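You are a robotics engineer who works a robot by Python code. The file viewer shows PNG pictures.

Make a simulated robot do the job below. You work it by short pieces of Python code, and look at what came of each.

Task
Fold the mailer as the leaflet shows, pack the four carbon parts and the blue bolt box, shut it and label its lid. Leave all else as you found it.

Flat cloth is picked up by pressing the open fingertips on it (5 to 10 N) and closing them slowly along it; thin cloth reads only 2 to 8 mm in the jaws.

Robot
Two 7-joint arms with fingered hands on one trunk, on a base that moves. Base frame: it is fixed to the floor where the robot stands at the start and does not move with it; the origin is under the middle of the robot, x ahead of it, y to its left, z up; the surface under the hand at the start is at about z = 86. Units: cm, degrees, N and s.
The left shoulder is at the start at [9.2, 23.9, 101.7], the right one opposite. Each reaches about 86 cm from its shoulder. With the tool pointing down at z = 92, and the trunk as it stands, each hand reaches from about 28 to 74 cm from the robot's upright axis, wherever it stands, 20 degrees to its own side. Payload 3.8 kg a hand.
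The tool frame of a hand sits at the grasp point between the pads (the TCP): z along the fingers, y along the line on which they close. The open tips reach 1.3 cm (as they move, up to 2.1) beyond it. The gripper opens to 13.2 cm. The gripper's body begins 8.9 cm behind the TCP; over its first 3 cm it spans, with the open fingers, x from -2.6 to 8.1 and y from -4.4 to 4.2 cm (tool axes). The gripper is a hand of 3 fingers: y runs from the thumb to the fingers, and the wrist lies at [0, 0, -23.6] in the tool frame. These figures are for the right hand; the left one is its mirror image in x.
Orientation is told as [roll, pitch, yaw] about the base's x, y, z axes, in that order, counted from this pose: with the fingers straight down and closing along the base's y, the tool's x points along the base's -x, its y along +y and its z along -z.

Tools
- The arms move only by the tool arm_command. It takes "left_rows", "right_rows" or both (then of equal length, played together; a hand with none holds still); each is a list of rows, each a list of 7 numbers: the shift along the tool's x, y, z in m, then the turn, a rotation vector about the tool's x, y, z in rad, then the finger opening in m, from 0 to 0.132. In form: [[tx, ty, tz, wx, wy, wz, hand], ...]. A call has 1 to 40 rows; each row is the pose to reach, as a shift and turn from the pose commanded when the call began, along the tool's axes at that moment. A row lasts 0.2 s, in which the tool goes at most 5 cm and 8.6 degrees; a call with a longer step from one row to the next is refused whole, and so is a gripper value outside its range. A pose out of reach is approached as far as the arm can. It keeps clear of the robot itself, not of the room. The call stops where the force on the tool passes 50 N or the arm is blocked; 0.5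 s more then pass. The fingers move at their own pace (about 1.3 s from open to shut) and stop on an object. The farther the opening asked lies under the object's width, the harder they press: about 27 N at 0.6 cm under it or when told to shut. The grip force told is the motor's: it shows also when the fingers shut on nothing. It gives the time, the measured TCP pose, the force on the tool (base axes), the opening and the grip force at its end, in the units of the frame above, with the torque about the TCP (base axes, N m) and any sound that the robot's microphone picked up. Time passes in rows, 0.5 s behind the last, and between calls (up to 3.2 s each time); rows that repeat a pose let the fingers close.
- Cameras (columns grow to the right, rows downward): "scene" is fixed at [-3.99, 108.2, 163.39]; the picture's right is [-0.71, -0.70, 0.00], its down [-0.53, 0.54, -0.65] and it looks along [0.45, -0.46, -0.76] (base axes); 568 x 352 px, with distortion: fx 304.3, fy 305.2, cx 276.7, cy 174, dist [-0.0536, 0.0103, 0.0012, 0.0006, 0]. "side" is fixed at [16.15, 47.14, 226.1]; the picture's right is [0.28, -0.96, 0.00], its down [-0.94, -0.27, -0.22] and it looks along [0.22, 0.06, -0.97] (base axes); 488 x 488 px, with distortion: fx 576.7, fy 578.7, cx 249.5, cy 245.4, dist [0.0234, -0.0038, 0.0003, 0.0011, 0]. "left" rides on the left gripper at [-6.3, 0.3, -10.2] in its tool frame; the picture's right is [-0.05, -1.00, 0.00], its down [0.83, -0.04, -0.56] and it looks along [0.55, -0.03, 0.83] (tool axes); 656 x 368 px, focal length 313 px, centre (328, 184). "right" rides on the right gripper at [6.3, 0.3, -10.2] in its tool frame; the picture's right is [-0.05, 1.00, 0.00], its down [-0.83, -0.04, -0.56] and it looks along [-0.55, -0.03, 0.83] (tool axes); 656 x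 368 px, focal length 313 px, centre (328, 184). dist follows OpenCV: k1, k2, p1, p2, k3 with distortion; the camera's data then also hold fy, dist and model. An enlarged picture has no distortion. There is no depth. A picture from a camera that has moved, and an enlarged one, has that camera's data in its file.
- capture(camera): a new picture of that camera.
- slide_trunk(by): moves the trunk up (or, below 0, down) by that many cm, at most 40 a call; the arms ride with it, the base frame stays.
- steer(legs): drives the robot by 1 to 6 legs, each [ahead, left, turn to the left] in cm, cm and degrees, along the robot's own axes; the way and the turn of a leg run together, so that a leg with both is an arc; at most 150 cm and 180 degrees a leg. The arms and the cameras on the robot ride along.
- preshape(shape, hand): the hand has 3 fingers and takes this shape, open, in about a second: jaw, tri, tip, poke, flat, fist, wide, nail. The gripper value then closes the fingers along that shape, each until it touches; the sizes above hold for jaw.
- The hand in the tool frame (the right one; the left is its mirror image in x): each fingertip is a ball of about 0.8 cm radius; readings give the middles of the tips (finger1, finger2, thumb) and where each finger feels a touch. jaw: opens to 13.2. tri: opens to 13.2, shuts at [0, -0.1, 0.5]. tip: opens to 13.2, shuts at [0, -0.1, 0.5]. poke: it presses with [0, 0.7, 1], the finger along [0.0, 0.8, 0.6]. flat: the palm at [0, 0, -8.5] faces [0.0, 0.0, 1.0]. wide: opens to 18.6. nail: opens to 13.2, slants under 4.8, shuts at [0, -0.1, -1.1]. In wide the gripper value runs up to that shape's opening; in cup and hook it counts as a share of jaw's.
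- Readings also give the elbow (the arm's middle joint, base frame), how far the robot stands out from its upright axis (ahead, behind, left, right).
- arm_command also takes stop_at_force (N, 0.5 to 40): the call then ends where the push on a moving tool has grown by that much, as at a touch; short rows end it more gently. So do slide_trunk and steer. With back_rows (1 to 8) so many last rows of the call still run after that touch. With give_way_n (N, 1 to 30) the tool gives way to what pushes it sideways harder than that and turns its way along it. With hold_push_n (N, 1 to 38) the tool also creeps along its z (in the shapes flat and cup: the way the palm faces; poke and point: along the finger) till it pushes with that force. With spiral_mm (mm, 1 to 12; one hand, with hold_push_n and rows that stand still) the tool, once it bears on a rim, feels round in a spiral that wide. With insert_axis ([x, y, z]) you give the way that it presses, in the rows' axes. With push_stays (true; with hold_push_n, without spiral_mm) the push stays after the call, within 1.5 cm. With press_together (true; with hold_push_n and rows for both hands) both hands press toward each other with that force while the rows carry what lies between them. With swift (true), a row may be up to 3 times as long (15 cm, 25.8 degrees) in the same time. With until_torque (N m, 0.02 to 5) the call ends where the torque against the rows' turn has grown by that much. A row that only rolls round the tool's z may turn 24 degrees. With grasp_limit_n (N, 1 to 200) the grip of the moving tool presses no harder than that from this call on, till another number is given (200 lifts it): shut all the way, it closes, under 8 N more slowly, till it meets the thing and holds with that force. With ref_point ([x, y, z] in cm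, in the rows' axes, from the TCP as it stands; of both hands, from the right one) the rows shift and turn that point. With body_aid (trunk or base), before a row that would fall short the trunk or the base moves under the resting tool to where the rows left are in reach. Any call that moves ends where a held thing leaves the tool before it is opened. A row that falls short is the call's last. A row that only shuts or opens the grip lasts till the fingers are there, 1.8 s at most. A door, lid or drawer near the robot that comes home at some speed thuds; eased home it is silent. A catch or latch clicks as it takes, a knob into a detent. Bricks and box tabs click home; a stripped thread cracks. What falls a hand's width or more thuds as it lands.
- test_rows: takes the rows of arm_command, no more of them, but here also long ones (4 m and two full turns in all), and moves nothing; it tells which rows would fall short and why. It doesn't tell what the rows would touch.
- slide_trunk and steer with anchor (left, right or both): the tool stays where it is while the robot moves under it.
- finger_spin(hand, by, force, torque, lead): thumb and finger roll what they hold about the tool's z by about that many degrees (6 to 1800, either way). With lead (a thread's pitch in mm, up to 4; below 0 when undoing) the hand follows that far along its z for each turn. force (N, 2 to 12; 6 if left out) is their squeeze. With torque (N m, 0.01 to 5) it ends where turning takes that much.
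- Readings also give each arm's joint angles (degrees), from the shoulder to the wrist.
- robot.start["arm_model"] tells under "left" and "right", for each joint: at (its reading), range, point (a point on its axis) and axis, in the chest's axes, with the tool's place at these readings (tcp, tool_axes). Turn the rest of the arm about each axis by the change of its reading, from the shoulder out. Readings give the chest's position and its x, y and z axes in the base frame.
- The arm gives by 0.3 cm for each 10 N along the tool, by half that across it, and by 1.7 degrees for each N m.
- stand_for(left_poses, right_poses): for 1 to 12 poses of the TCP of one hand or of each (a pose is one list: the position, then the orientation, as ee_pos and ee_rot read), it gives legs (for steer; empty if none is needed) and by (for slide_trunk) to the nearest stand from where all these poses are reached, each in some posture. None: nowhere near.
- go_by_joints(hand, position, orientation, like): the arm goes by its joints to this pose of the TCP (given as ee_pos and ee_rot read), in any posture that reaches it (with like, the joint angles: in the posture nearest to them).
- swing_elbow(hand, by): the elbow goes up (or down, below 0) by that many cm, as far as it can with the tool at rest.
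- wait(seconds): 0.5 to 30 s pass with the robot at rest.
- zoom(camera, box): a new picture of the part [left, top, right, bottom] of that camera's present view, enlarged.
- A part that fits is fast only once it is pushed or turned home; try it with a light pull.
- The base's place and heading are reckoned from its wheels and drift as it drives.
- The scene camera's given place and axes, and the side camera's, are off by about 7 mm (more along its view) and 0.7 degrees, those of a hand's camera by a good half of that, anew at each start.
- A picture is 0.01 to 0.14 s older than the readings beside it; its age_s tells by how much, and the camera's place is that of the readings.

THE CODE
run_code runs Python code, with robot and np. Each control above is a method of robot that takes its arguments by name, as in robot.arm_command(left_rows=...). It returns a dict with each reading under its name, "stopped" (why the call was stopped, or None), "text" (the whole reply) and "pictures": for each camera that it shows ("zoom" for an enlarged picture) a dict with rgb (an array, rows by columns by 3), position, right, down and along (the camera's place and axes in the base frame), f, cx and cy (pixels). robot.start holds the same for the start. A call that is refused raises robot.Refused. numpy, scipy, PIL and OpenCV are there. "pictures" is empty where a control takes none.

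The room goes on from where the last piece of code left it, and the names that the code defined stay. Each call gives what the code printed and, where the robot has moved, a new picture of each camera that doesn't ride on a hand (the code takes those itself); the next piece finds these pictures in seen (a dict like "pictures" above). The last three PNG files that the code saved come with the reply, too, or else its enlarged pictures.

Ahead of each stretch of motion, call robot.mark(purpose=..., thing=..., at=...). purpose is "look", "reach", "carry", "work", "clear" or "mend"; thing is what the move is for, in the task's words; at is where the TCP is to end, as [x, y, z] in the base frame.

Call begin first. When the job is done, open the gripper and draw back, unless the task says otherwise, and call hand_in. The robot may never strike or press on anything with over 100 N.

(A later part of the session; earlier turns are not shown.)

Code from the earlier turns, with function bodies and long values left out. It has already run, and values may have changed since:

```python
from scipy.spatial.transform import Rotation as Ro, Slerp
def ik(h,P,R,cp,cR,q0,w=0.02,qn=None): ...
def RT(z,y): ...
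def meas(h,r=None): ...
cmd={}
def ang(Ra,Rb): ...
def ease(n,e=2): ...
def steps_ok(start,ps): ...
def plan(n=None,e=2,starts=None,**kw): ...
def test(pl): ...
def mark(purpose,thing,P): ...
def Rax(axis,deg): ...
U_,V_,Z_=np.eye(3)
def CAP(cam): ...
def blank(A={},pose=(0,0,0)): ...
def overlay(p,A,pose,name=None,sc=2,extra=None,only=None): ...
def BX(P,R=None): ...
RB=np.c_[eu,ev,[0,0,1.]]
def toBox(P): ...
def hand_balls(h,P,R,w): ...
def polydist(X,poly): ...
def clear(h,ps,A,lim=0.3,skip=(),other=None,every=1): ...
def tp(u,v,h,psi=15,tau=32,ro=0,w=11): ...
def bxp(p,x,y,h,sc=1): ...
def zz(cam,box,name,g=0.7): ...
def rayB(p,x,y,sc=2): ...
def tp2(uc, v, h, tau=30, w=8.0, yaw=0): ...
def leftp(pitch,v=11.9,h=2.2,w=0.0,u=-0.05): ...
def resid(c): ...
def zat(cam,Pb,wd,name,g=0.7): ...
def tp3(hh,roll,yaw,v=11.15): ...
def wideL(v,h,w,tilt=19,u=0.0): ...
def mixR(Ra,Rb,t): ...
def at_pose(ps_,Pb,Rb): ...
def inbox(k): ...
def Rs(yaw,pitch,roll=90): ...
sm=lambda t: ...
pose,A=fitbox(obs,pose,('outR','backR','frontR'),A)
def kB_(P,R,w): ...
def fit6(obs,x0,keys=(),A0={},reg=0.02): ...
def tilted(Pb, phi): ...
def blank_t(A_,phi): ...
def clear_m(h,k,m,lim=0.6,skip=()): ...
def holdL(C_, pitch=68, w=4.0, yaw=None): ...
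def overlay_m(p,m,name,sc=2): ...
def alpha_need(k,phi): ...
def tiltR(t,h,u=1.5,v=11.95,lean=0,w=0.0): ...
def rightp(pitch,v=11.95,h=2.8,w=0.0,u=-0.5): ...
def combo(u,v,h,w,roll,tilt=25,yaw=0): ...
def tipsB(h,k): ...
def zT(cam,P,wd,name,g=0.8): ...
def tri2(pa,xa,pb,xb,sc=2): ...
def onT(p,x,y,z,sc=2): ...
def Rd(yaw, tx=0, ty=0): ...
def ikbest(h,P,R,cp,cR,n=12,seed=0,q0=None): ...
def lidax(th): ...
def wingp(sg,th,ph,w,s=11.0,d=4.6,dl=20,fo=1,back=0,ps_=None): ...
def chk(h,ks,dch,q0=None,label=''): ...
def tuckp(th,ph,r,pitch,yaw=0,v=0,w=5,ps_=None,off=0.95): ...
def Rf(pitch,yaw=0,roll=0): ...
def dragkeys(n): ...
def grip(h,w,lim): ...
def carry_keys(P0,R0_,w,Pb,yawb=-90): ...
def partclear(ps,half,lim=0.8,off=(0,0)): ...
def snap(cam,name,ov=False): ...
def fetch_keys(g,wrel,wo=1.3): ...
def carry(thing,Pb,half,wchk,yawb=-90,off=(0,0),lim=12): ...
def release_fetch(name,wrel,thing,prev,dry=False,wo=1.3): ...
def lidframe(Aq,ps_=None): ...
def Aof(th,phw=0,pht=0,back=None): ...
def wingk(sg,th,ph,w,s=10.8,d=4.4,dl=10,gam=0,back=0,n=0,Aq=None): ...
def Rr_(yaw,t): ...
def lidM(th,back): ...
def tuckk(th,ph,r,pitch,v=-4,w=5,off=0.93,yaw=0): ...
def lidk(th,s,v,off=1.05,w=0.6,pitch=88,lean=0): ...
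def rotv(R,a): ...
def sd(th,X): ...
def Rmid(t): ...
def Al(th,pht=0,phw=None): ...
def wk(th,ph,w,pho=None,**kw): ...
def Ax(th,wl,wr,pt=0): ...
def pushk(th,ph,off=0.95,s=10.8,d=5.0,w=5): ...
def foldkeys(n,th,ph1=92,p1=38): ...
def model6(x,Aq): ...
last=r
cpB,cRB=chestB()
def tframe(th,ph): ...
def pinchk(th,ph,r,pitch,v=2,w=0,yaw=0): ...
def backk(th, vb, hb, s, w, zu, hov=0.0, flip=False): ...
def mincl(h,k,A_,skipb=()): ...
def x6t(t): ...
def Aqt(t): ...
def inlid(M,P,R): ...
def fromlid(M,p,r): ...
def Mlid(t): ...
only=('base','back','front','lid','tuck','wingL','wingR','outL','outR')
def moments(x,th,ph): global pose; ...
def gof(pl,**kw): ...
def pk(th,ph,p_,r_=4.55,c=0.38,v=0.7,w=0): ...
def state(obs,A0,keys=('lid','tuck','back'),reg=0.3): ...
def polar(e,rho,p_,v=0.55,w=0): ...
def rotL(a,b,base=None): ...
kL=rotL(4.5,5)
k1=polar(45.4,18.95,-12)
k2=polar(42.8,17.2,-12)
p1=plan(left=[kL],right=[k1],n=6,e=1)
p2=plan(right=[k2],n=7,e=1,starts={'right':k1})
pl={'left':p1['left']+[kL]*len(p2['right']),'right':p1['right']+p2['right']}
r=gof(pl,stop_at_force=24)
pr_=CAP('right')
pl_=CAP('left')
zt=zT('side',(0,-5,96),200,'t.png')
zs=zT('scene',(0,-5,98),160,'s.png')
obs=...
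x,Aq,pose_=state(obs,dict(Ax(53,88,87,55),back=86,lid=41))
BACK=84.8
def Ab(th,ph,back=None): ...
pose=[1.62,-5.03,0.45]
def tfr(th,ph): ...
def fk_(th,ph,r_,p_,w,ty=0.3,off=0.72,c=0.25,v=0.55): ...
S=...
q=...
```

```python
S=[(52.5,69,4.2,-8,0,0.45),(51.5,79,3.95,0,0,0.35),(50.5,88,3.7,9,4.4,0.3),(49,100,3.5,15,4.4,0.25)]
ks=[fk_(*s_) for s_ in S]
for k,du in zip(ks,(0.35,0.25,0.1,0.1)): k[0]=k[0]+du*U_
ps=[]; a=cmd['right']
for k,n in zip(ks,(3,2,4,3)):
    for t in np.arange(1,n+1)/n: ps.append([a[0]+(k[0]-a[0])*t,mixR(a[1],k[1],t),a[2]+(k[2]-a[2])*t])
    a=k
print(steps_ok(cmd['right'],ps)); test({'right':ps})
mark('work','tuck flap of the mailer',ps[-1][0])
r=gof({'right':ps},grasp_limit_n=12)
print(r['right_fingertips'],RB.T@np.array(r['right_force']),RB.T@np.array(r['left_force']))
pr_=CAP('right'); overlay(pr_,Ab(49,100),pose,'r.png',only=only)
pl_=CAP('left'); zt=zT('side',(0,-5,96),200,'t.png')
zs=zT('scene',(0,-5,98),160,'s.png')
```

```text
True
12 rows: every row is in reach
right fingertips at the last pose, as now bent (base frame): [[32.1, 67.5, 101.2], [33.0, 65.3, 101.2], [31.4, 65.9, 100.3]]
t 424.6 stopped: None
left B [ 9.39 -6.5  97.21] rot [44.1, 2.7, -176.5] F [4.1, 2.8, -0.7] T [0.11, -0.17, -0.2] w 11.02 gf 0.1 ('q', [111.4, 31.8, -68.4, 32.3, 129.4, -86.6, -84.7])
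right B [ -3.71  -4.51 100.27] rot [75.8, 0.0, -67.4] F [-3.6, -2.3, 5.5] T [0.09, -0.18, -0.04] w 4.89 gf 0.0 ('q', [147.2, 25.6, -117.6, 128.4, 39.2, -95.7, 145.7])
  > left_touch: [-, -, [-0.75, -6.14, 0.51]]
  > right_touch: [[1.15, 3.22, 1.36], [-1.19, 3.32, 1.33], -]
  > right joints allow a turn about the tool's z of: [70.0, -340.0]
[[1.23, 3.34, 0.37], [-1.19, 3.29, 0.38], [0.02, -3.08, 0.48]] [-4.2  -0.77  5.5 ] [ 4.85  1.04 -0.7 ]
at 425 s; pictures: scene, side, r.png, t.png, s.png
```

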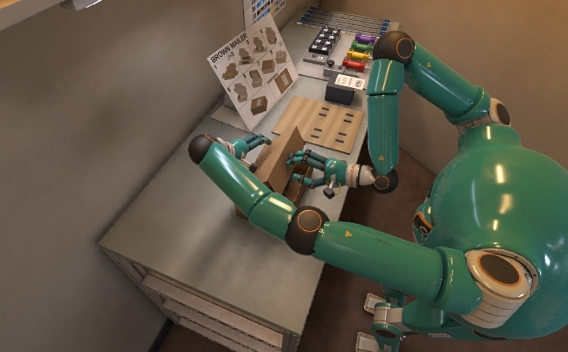

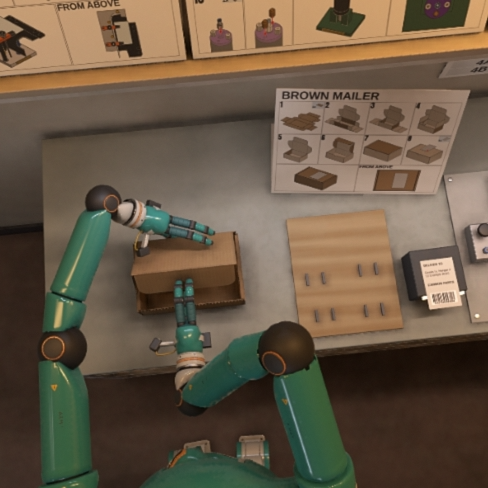

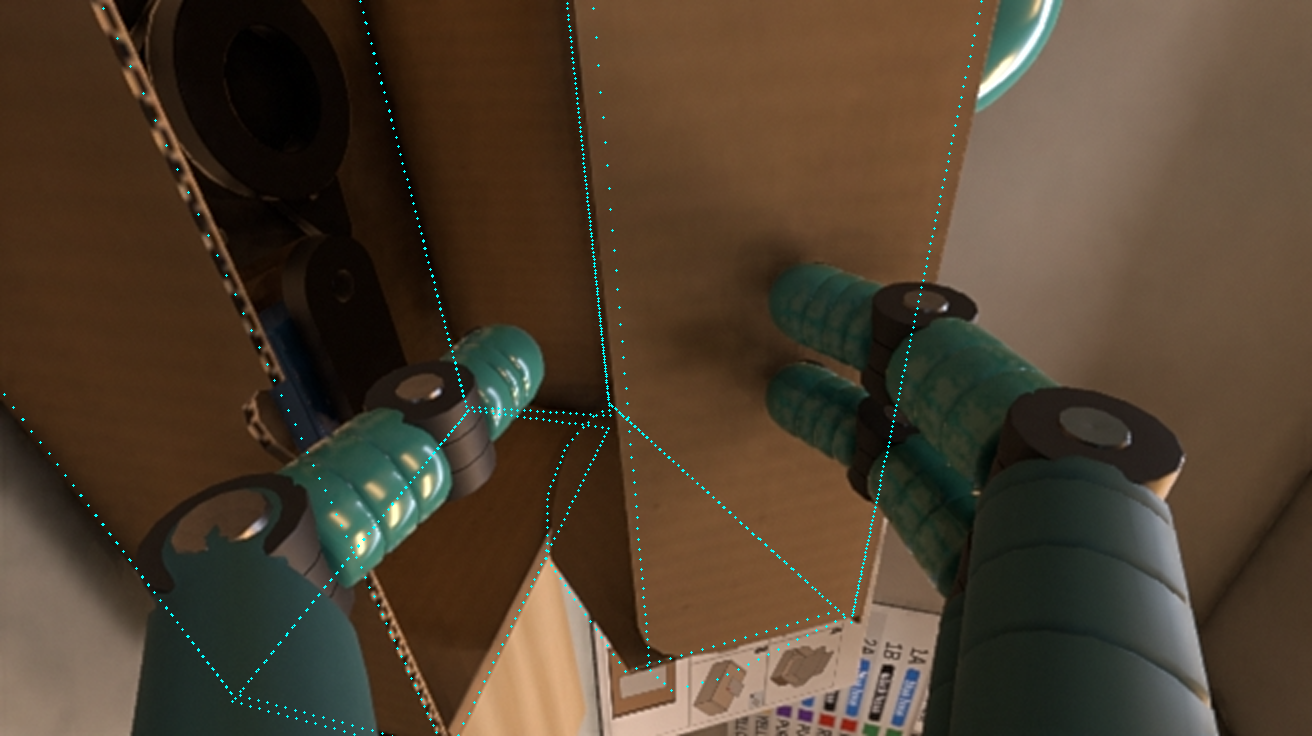

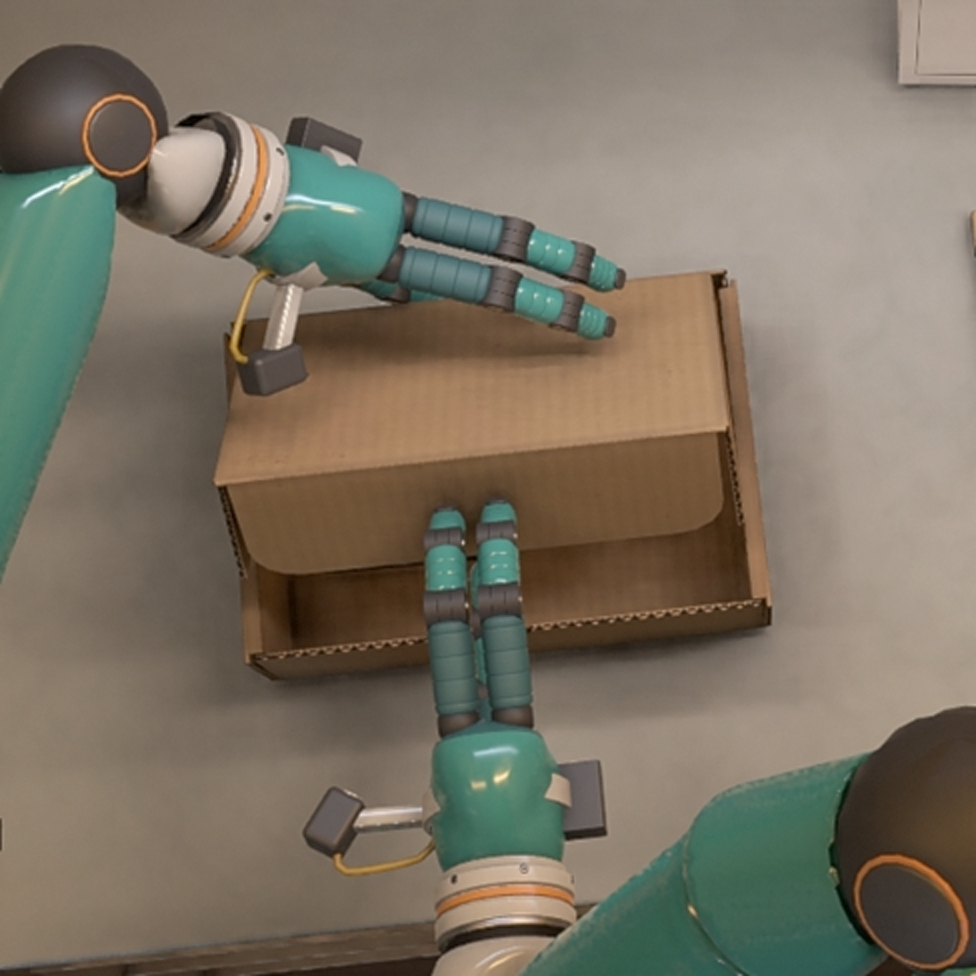

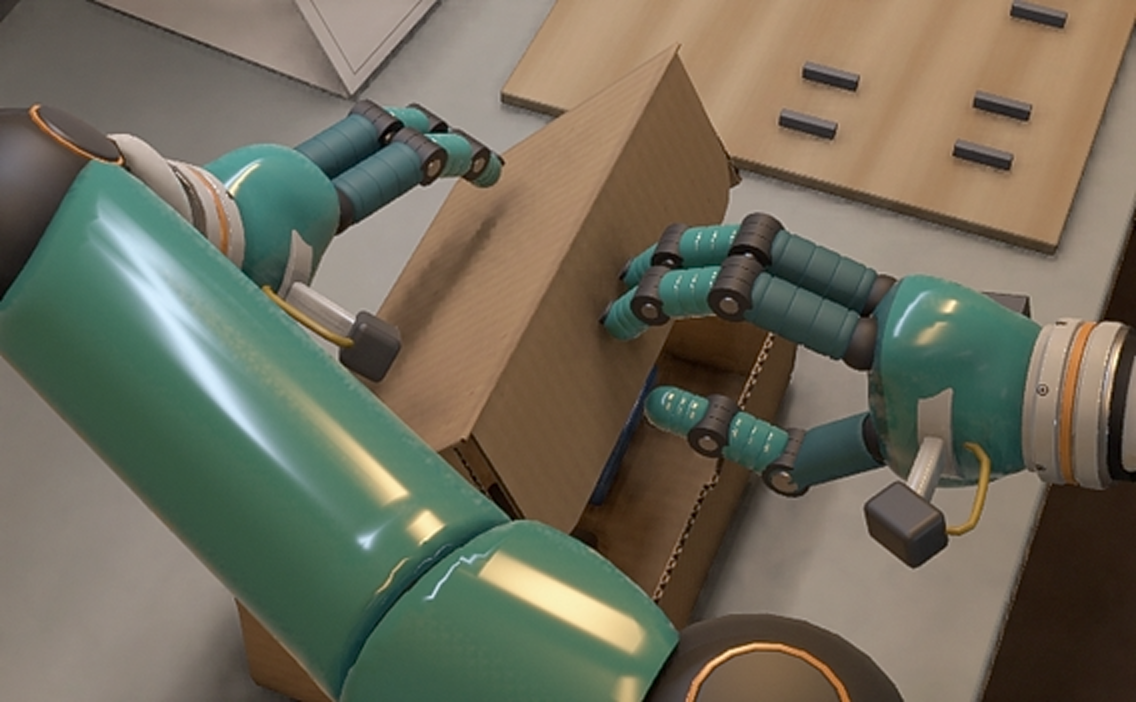

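```python
obs=[(zt,'lid',3,712,270,2),(zt,'lid',1,216,483,2),(zt,'lid',2,728,430,2),(zt,'front',3,770,626,2),(zt,'front',0,276,680,2),(zt,'tuck',3,290,574,2),(zt,'tuck',4,678,534,2),
 (pr_,'lid',2,856,620,2),(pr_,'tuck',4,640,632,2),(pr_,'wingR',5,628,668,2),
 (zs,'lid',1,466,440,2),(zs,'lid',2,679,45,2),(zs,'base',0,259,689,2)]
x,Aq,pose_=state(obs,Ab(49,100))
overlay(pr_,Aq,pose_,'r.png',only=only); overlay(pl_,Aq,pose_,'l.png',only=only)
print(cmd['right'][0]-meas('right')[0],cmd['left'][0]-meas('left')[0])
```

```text
pose [ 1.43 -5.05  0.53] about u -0.02 about v -0.01 dz 0.03 {'lid': 46.5, 'tuck': 110.5, 'back': 84.3} res cm [0.31 0.24 0.3  0.43 0.29 0.46 0.05 0.2  0.13 0.24 0.13 0.18 0.27]
theta 49.2 H [10.05 -4.97 93.96] M crease -22.7 M hinge -29.0 Fn 6.3 Ft 2.8
  R tip r 3.11 off 1.19 v 1.82
  R tip r 3.16 off 1.18 v -0.6
  R tip r 9.3 off -0.51 v 0.61
  L tip s,d,v 7.84 -2.06 -5.66 rel hinge [-3.51 -5.69  7.28]
  L tip s,d,v 6.29 -3.67 -6.43 rel hinge [-1.28 -6.44  7.16]
  L tip s,d,v -1.75 0.29 2.43 rel hinge [ 0.9   2.44 -1.51]
tuck tip box [-4.84 -0.   13.05]
[-0.08 -0.01 -0.13] [-0.14  0.18  0.03]
at 425 s; pictures: r.png, l.png
```

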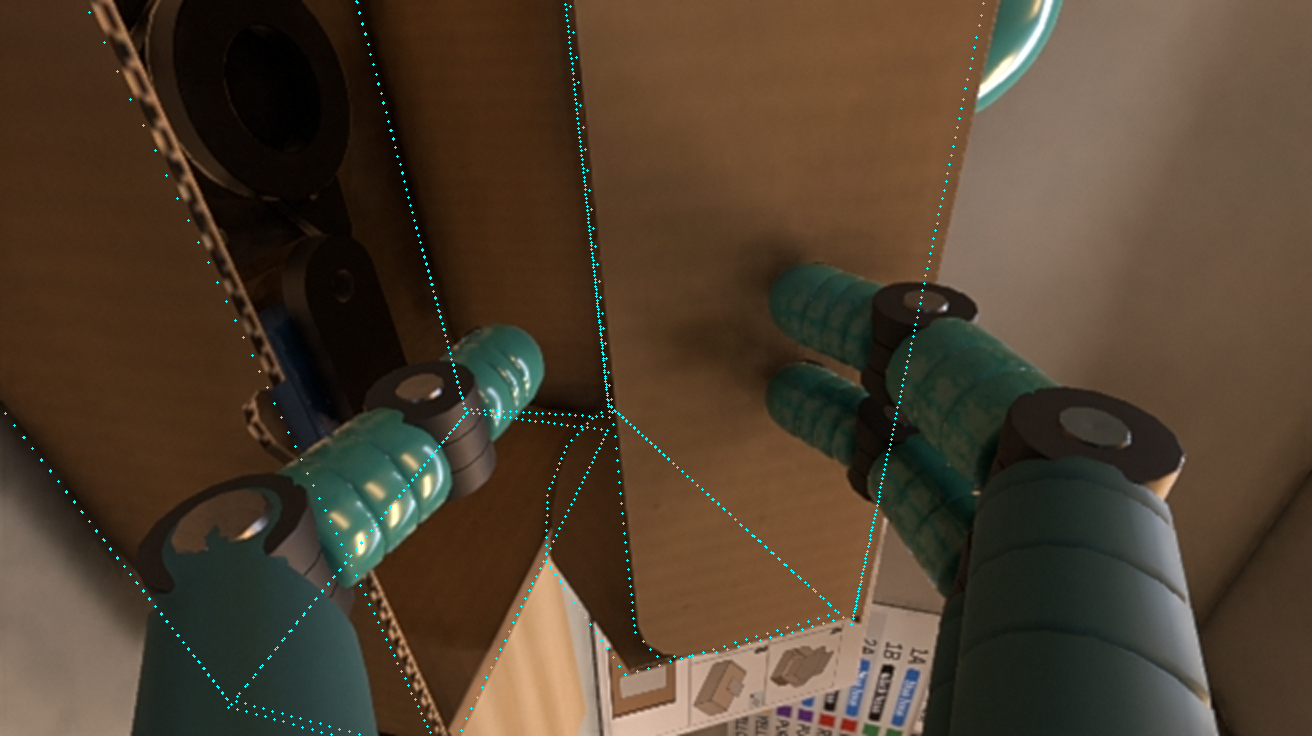

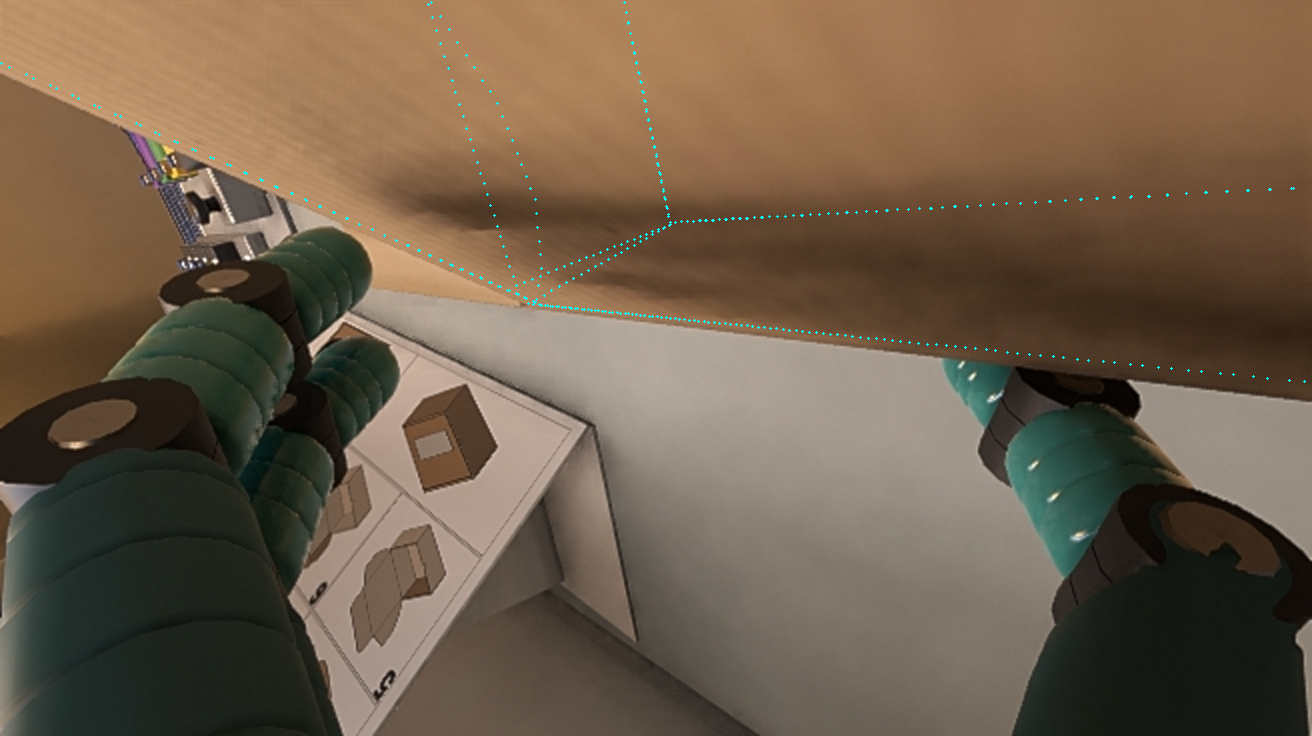

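```python
BACK=84.4; pose=[1.43,-5.05,0.53]
PtL=cmd['left'][0]+cmd['left'][1]@np.array([0,-6.4,0.4])
def backk2(th,s,zu,d=0.7,w=11,Pt=None,back=None):
    Pt=PtL if Pt is None else Pt
    H,es,ed,vv=lidframe(Ab(th,0,back)); a=np.array([0,-(w/2+0.9),0.4]); b=np.array([-1.2,w/2+0.8,0.5])
    D=np.linalg.norm(b-a); dd=H+s*es-d*ed-Pt; dd-=vv*(dd@vv); dd=dd-vv*np.sqrt(D*D-dd@dd); e=dd/D
    R1=Ro.align_vectors([e],[(b-a)/D])[0].as_matrix(); ub=np.cross(vv,Z_)
    Rs=[Rax(e,t)@R1 for t in np.arange(0,360,0.25)]; R=min([R for R in Rs if R[2,2]<0],key=lambda R:abs(R[:,2]@ub-zu))
    return [Pt-R@a,R,w]
print(cmd['left'][1][:,2],cmd['right'][0],fk_(49.2,110.5,3.13,15,4.4,0.3,1.19,0.1)[0])
psL=[];psR=[];As=[]
ts=ease(18,2)
for t in ts:
    th=float(np.interp(t,[0,0.17,1],[49.2,48.5,20])); p_=float(np.interp(t,[0,0.33,1],[15,44,45])); ph=float(np.interp(th,[20,27,40,49.2],[101,106,108,110]))
    psR.append(fk_(th,ph,3.15,p_,4.4,float(np.interp(p_,[15,44],[0.3,0.0])),float(np.interp(p_,[15,44],[1.19,1.12])),0.15))
    d=float(np.interp(t,[0,0.2,1],[2.06,0.85,0.7])); psL.append(backk2(th,7.84,float(np.interp(t,[0,1],[cmd['left'][1][0,2],-0.09])),d)); As.append(Ab(th,ph))
print(steps_ok(cmd['left'],psL),steps_ok(cmd['right'],psR),psL[0][0]-cmd['left'][0],ang(psL[0][1],cmd['left'][1]))
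clear('left',psL,As,lim=0.75,every=4,other=psR); clear('right',psR,As,lim=0.8,skip=('tuck',))
test({'left':psL,'right':psR})
```

```text
[-0.19 -0.67 -0.72] [ -3.79  -4.52 100.14] [ -3.89  -4.54 100.33]
True True [ 0.05 -0.04 -0.01] 0.7955823000713642
left 0 [ 7.9 -1.4 11. ] ['back/thtip -0.0', 'lid/thtip+ 0.1']
left 4 [ 7.2 -1.6 10.5] ['back/thtip -0.0', 'lid/f1tip -0.1']
left 8 [ 6.7 -1.6 10.2] ['back/thtip+ -0.0', 'lid/f1tip -0.1']
left 12 [ 6.3 -1.7  9.7] ['back/thtip+ -0.1', 'lid/f1tip -0.2']
left 16 [ 6.  -1.9  9.2] ['back/thtip+ -0.1', 'lid/f1tip -0.2']
left 17 [ 6.  -1.9  9.2] ['back/thtip+ -0.1', 'lid/f1tip -0.2']
18 rows: every row is in reach
left fingertips at the last pose, as now bent (base frame): [[40.1, 62.2, 97.3], [42.5, 61.8, 97.6], [44.0, 73.3, 92.4]]
right fingertips at the last pose, as now bent (base frame): [[29.1, 66.2, 96.1], [30.1, 64.0, 96.2], [25.6, 63.4, 92.0]]
at 425 s; pictures: scene, side
```

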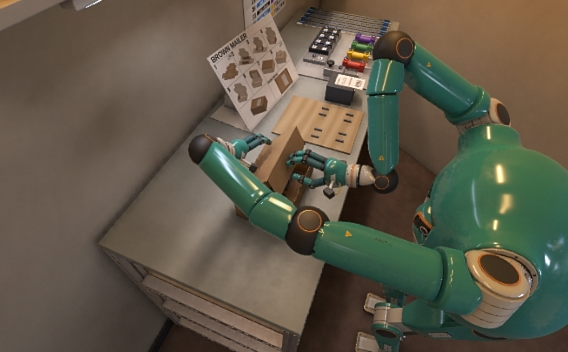

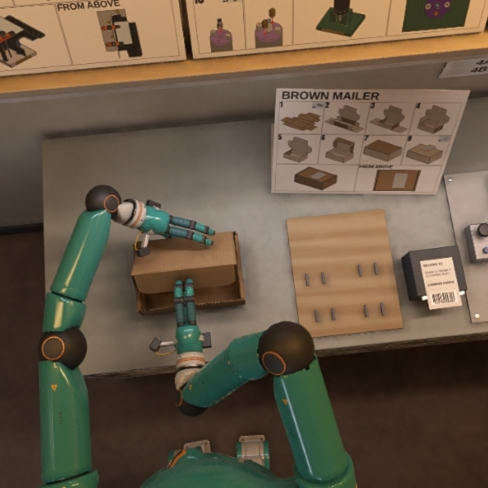

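```python
mark('work','lid of the mailer',psL[-1][0])
r=gof({'left':psL,'right':psR},stop_at_force=12)
print(r['right_fingertips'],RB.T@np.array(r['right_force']),RB.T@np.array(r['left_force']))
pr_=CAP('right'); overlay(pr_,Ab(20,101),pose,'r.png',only=only)
pl_=CAP('left'); zt=zT('side',(0,-5,96),200,'t.png')
zs=zT('scene',(0,-5,95),160,'s.png')
```

```text
t 429.5 stopped: None
left B [ 7.38 -6.95 95.53] rot [24.8, 9.1, 170.7] F [2.5, 0.9, 2.4] T [-0.13, 0.02, -0.02] w 11.02 gf 0.1 ('q', [115.1, 35.2, -74.2, 50.8, 116.6, -81.5, -83.2])
right B [-8.29 -4.53 94.56] rot [45.5, -0.2, -67.3] F [-3.3, 0.2, 0.9] T [0.03, -0.12, 0.04] w 4.51 gf 0.0 ('q', [146.2, 34.4, -109.1, 127.7, 62.3, -74.5, 130.7])
  > left_touch: [[-1.65, 6.71, 1.3], -, [-0.7, -6.03, 0.26]]
  > right_touch: [[1.07, 3.48, 1.1], [-1.19, 3.46, 1.17], -]
  > left joints allow a turn about the tool's z of: [90.0, -270.0]
  > right joints allow a turn about the tool's z of: [70.0, -310.0]
[[1.22, 3.01, 0.46], [-1.23, 3.03, 0.51], [0.02, -3.08, 0.48]] [-2.98  1.43  0.9 ] [ 2.65 -0.11  2.4 ]
at 430 s; pictures: scene, side, r.png, t.png, s.png
```

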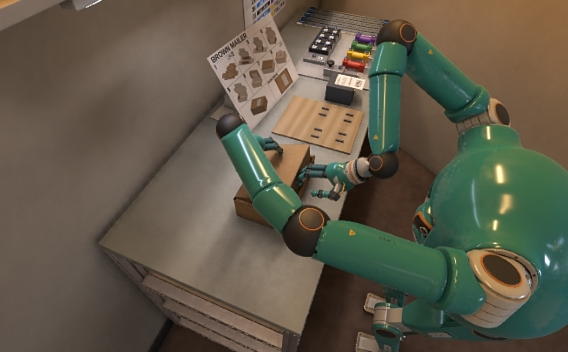

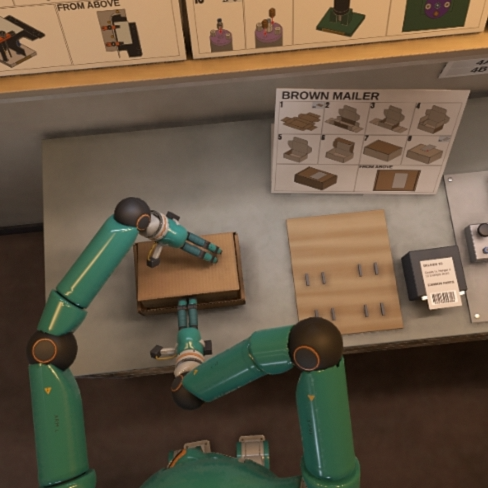

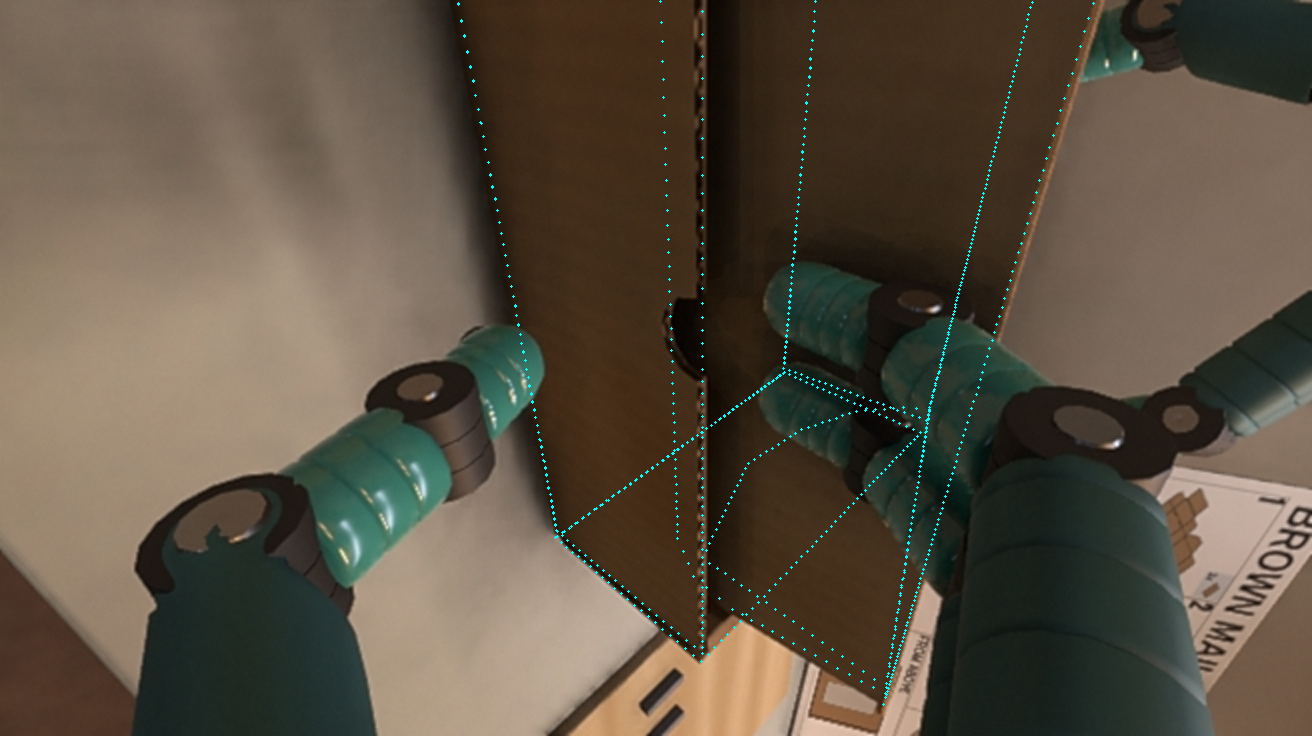

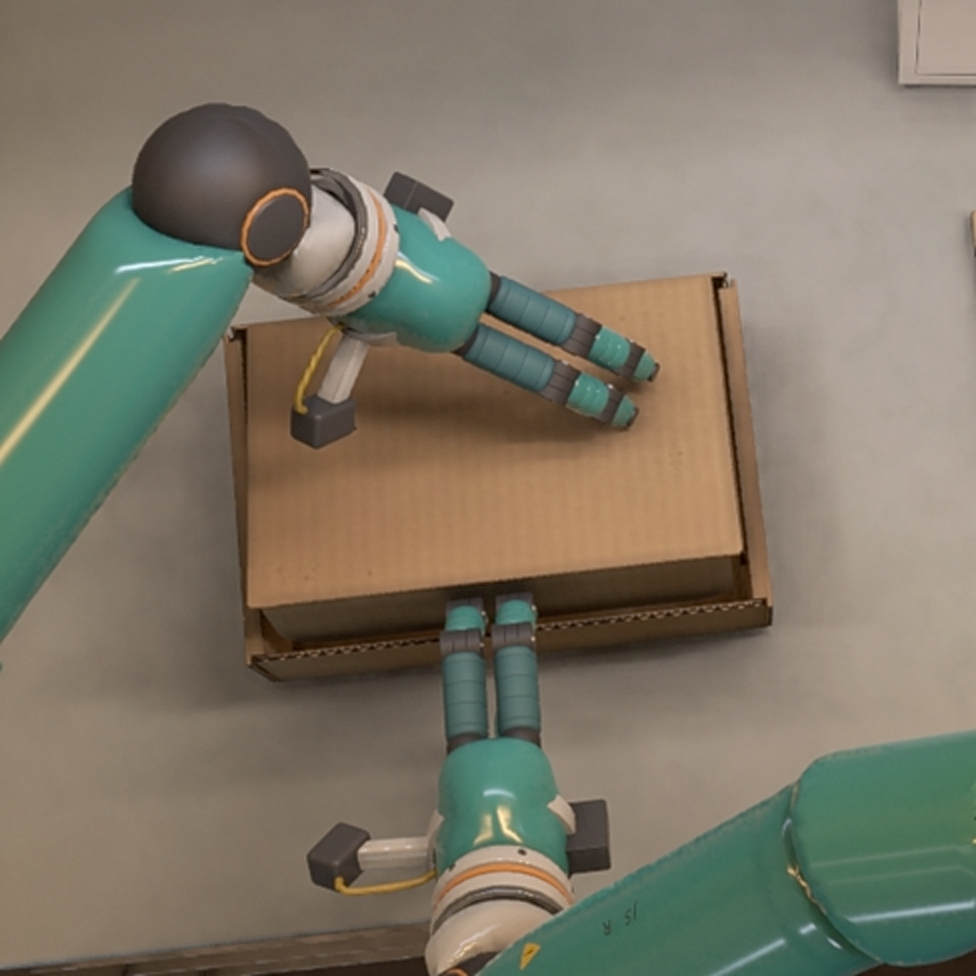

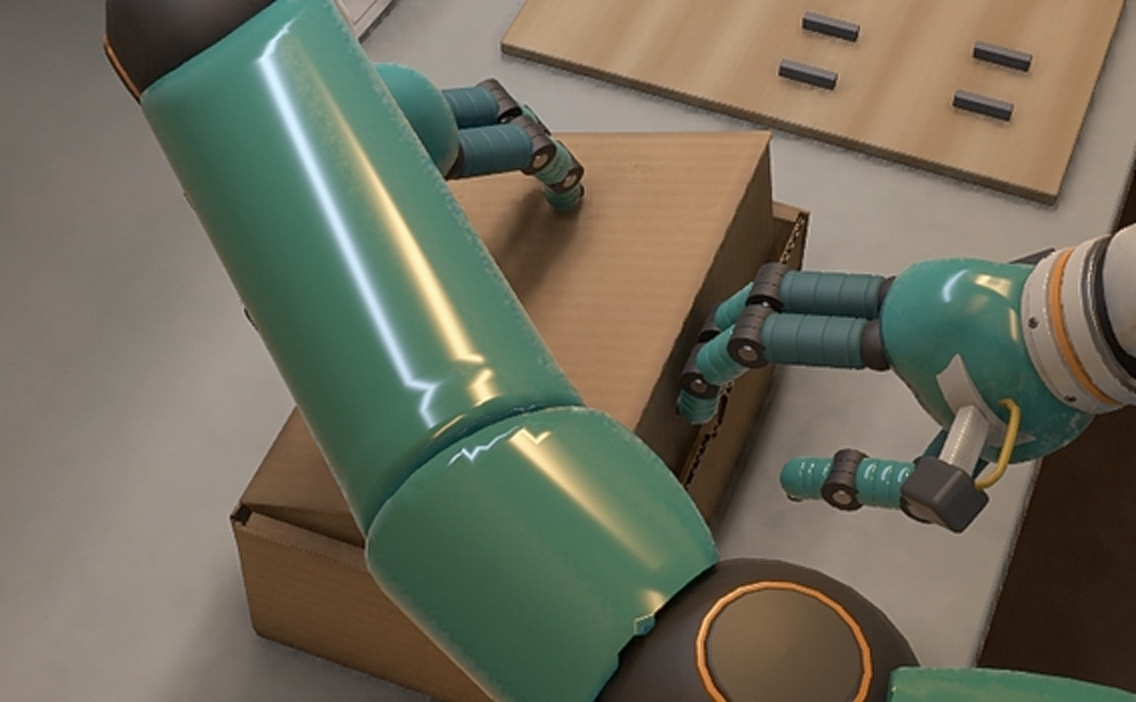

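```python
def frontk(gap,h,w,v=2.0,p_=42):
    pp=np.radians(p_); R=Rax(Z_,pose[2])@RT((np.cos(pp),0,-np.sin(pp)),(np.sin(pp),0,np.cos(pp)))
    return [BX((-8.0-0.97-gap,v,h))-R@np.array([0,w/2+0.8,0.5]),R,w]
kr=[frontk(0.9,9.3,3.5,1.0,45),frontk(0.9,6.6,1.5,1.8),frontk(0.05,5.8,1.0)]
n=16
psR=plan(right=kr,n=8)['right']; psR=psR+[psR[-1]]*(n-len(psR))
psL=[];As=[]
for t in ease(n,2):
    th=float(np.interp(t,[0,0.15,1],[20,19.5,-1.5])); psL.append(backk2(th,7.84,-0.09+0.02*t,0.7-0.2*t)); As.append(Ab(th,float(np.interp(th,[0,20],[90,98]))))
clear('left',psL,As,lim=0.6,every=5,other=psR); clear('right',psR[:9],As[:9],lim=0.6)
print(steps_ok(cmd['left'],psL))
mark('work','lid of the mailer',psL[-1][0])
r=gof({'left':psL,'right':psR},stop_at_force=13)
print(RB.T@np.array(r['right_force']),RB.T@np.array(r['left_force']))
pr_=CAP('right'); overlay(pr_,Ab(0,88),pose,'r.png',only=only)
pl_=CAP('left'); zt=zT('side',(0,-5,96),200,'t.png')
zs=zT('scene',(0,-5,95),160,'s.png')
```

```text
left 0 [ 6.  -1.9  9.2] ['back/thtip+ -0.1', 'lid/f1tip -0.2']
left 5 [ 5.8 -2.   8.8] ['back/thtip+ -0.1', 'lid/f1tip -0.3']
left 10 [ 5.7 -2.1  8.1] ['back/thtip+ -0.1', 'lid/f1tip -0.4']
left 15 [ 5.6 -2.3  7.6] ['back/thtip+ -0.2', 'lid/f1tip -0.4']
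right 0 [-10.4   0.6   8.3] ['tuck/f1tip 0.5']
right 6 [-10.7   1.9   5.4] ['front/f1tip 0.6']
right 7 [-10.3   2.    5.2] ['front/f1tip 0.2']
right 8 [-10.3   2.    5.2] ['front/f1tip 0.2']
True
t 434.0 stopped: None
left B [ 6.87 -7.44 93.99] rot [9.4, 1.1, 165.2] F [0.0, 1.3, 5.2] T [-0.28, 0.09, -0.02] w 11.04 gf 0.0 ('q', [120.7, 24.4, -82.0, 40.5, 109.8, -89.8, -84.6])
right B [-8.64 -3.13 91.29] rot [48.4, -0.1, -66.8] F [-1.4, -0.9, -1.4] T [0.01, -0.02, 0.02] w 0.98 gf 0.0 ('q', [142.6, 27.4, -111.5, 126.4, 55.7, -77.6, 137.9])
  > left_touch: [[-1.02, 6.56, 1.32], [1.3, 6.49, 1.3], -]
  > right_touch: [[1.08, 3.44, -0.22], -, -]
  > left joints allow a turn about the tool's z of: [90.0, -260.0]
  > right joints allow a turn about the tool's z of: [70.0, -330.0]
[-1.64 -0.3  -1.4 ] [0.49 1.2  5.2 ]
at 434 s; pictures: scene, side, r.png, t.png, s.png
```

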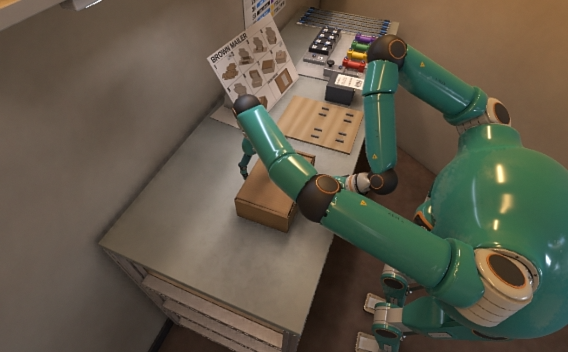

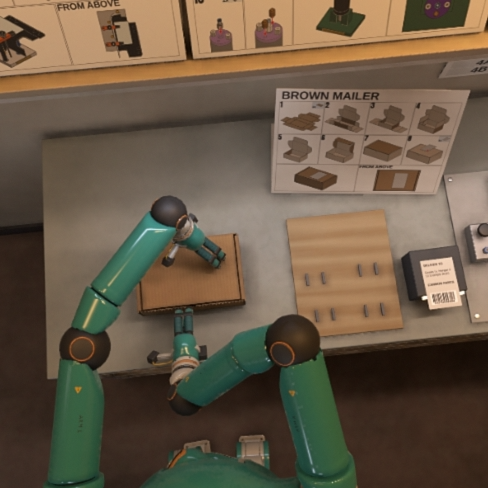

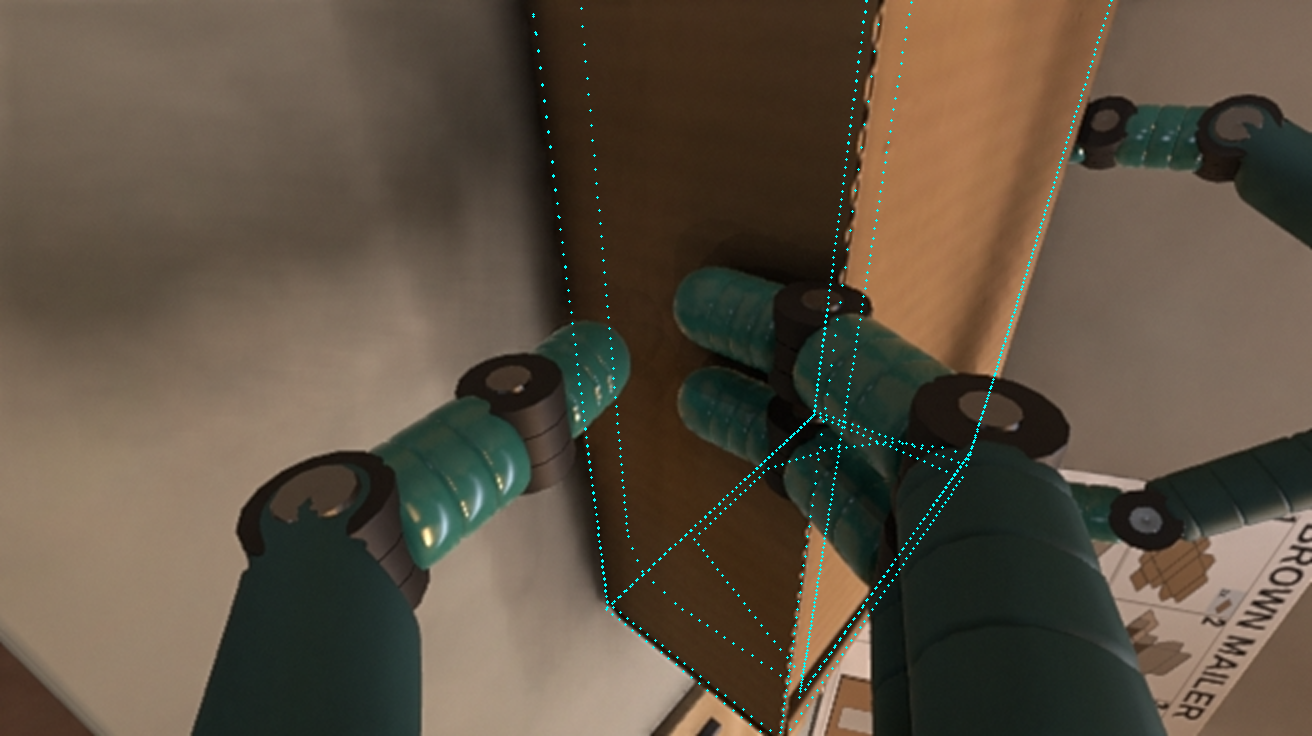

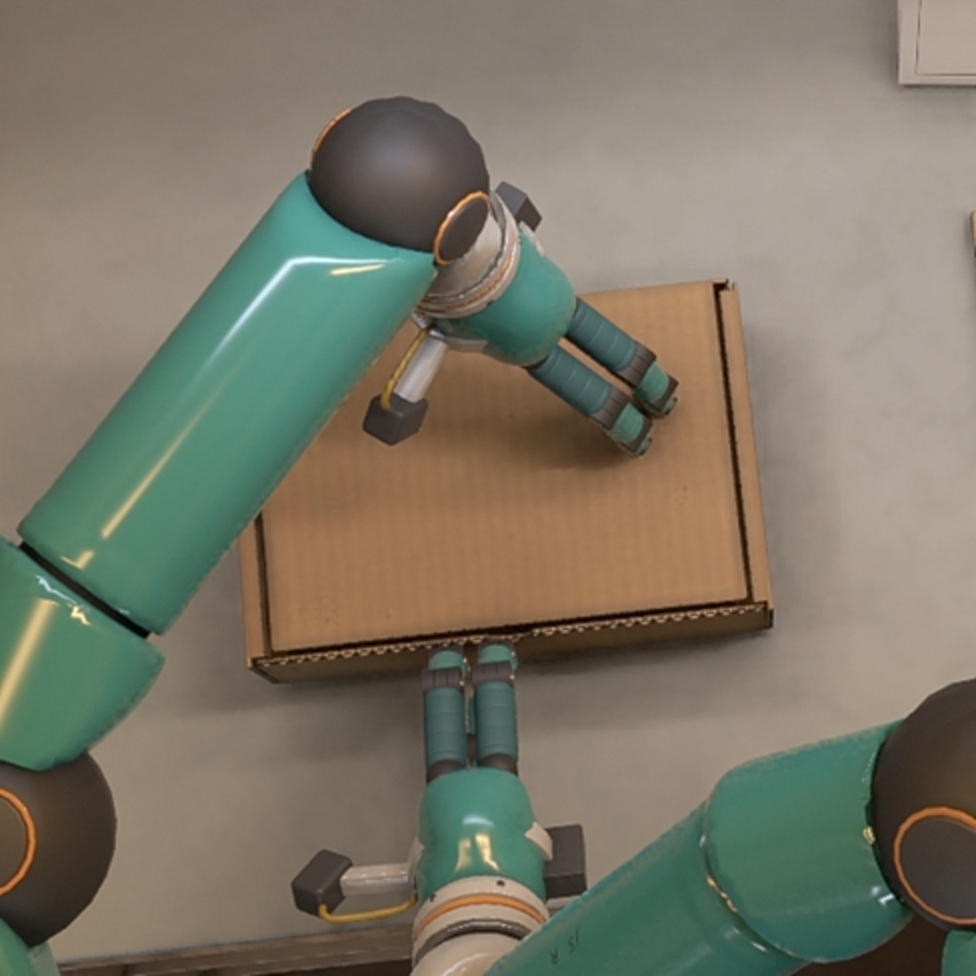

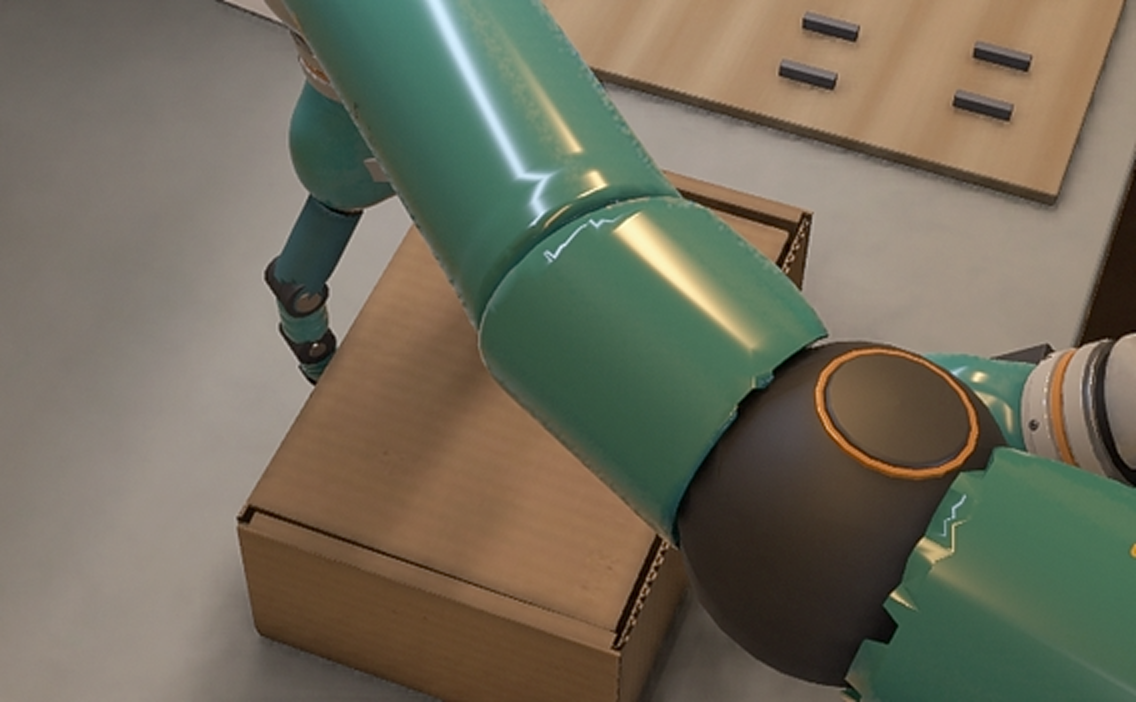

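```python
z1=zT('side',(9,-16,94),50,'t.png'); z2=zT('scene',(2,7,92),90,'s.png')
obs=[(zt,'lid',3,713,281,2),(zt,'lid',1,274,652,2),(zt,'lid',2,746,597,2),(zt,'front',3,771,627,2),(zt,'front',0,277,683,2),(zt,'front',2,767,602,2),
 (pr_,'front',3,609,606,2),(zs,'lid',1,617,629,2),(zs,'lid',0,250,505,2),(zs,'lid',2,786,230,2),(zs,'base',0,259,634,2)]
x,Aq,pose_=state(obs,Ab(0,88,88),keys=('lid','back'))
overlay(pl_,Aq,pose_,'l.png',only=only)
```

```text
pose [ 1.4  -5.21  0.85] about u 0.04 about v 0.29 dz -0.0 {'lid': 92.9, 'back': 88.8} res cm [0.17 0.05 0.04 0.29 0.46 0.17 0.04 0.05 0.11 0.05 0.17]
theta -1.7 H [ 9.41 -5.09 94.  ] M crease 2.3 M hinge 23.0 Fn 1.6 Ft -1.4
  R tip r 1.67 off 1.42 v 3.45
  R tip r 1.62 off 1.43 v 1.03
  R tip r 3.61 off 3.26 v 2.26
  L tip s,d,v 7.39 -0.63 -6.51 rel hinge [-7.31 -6.62  0.41]
  L tip s,d,v 5.5 -0.71 -8.05 rel hinge [-5.4  -8.13  0.55]
  L tip s,d,v -1.26 1.48 2.64 rel hinge [ 1.27  2.66 -1.44]
tuck tip box [-7.37 -0.    0.15]
at 434 s; pictures: t.png, s.png, l.png
```

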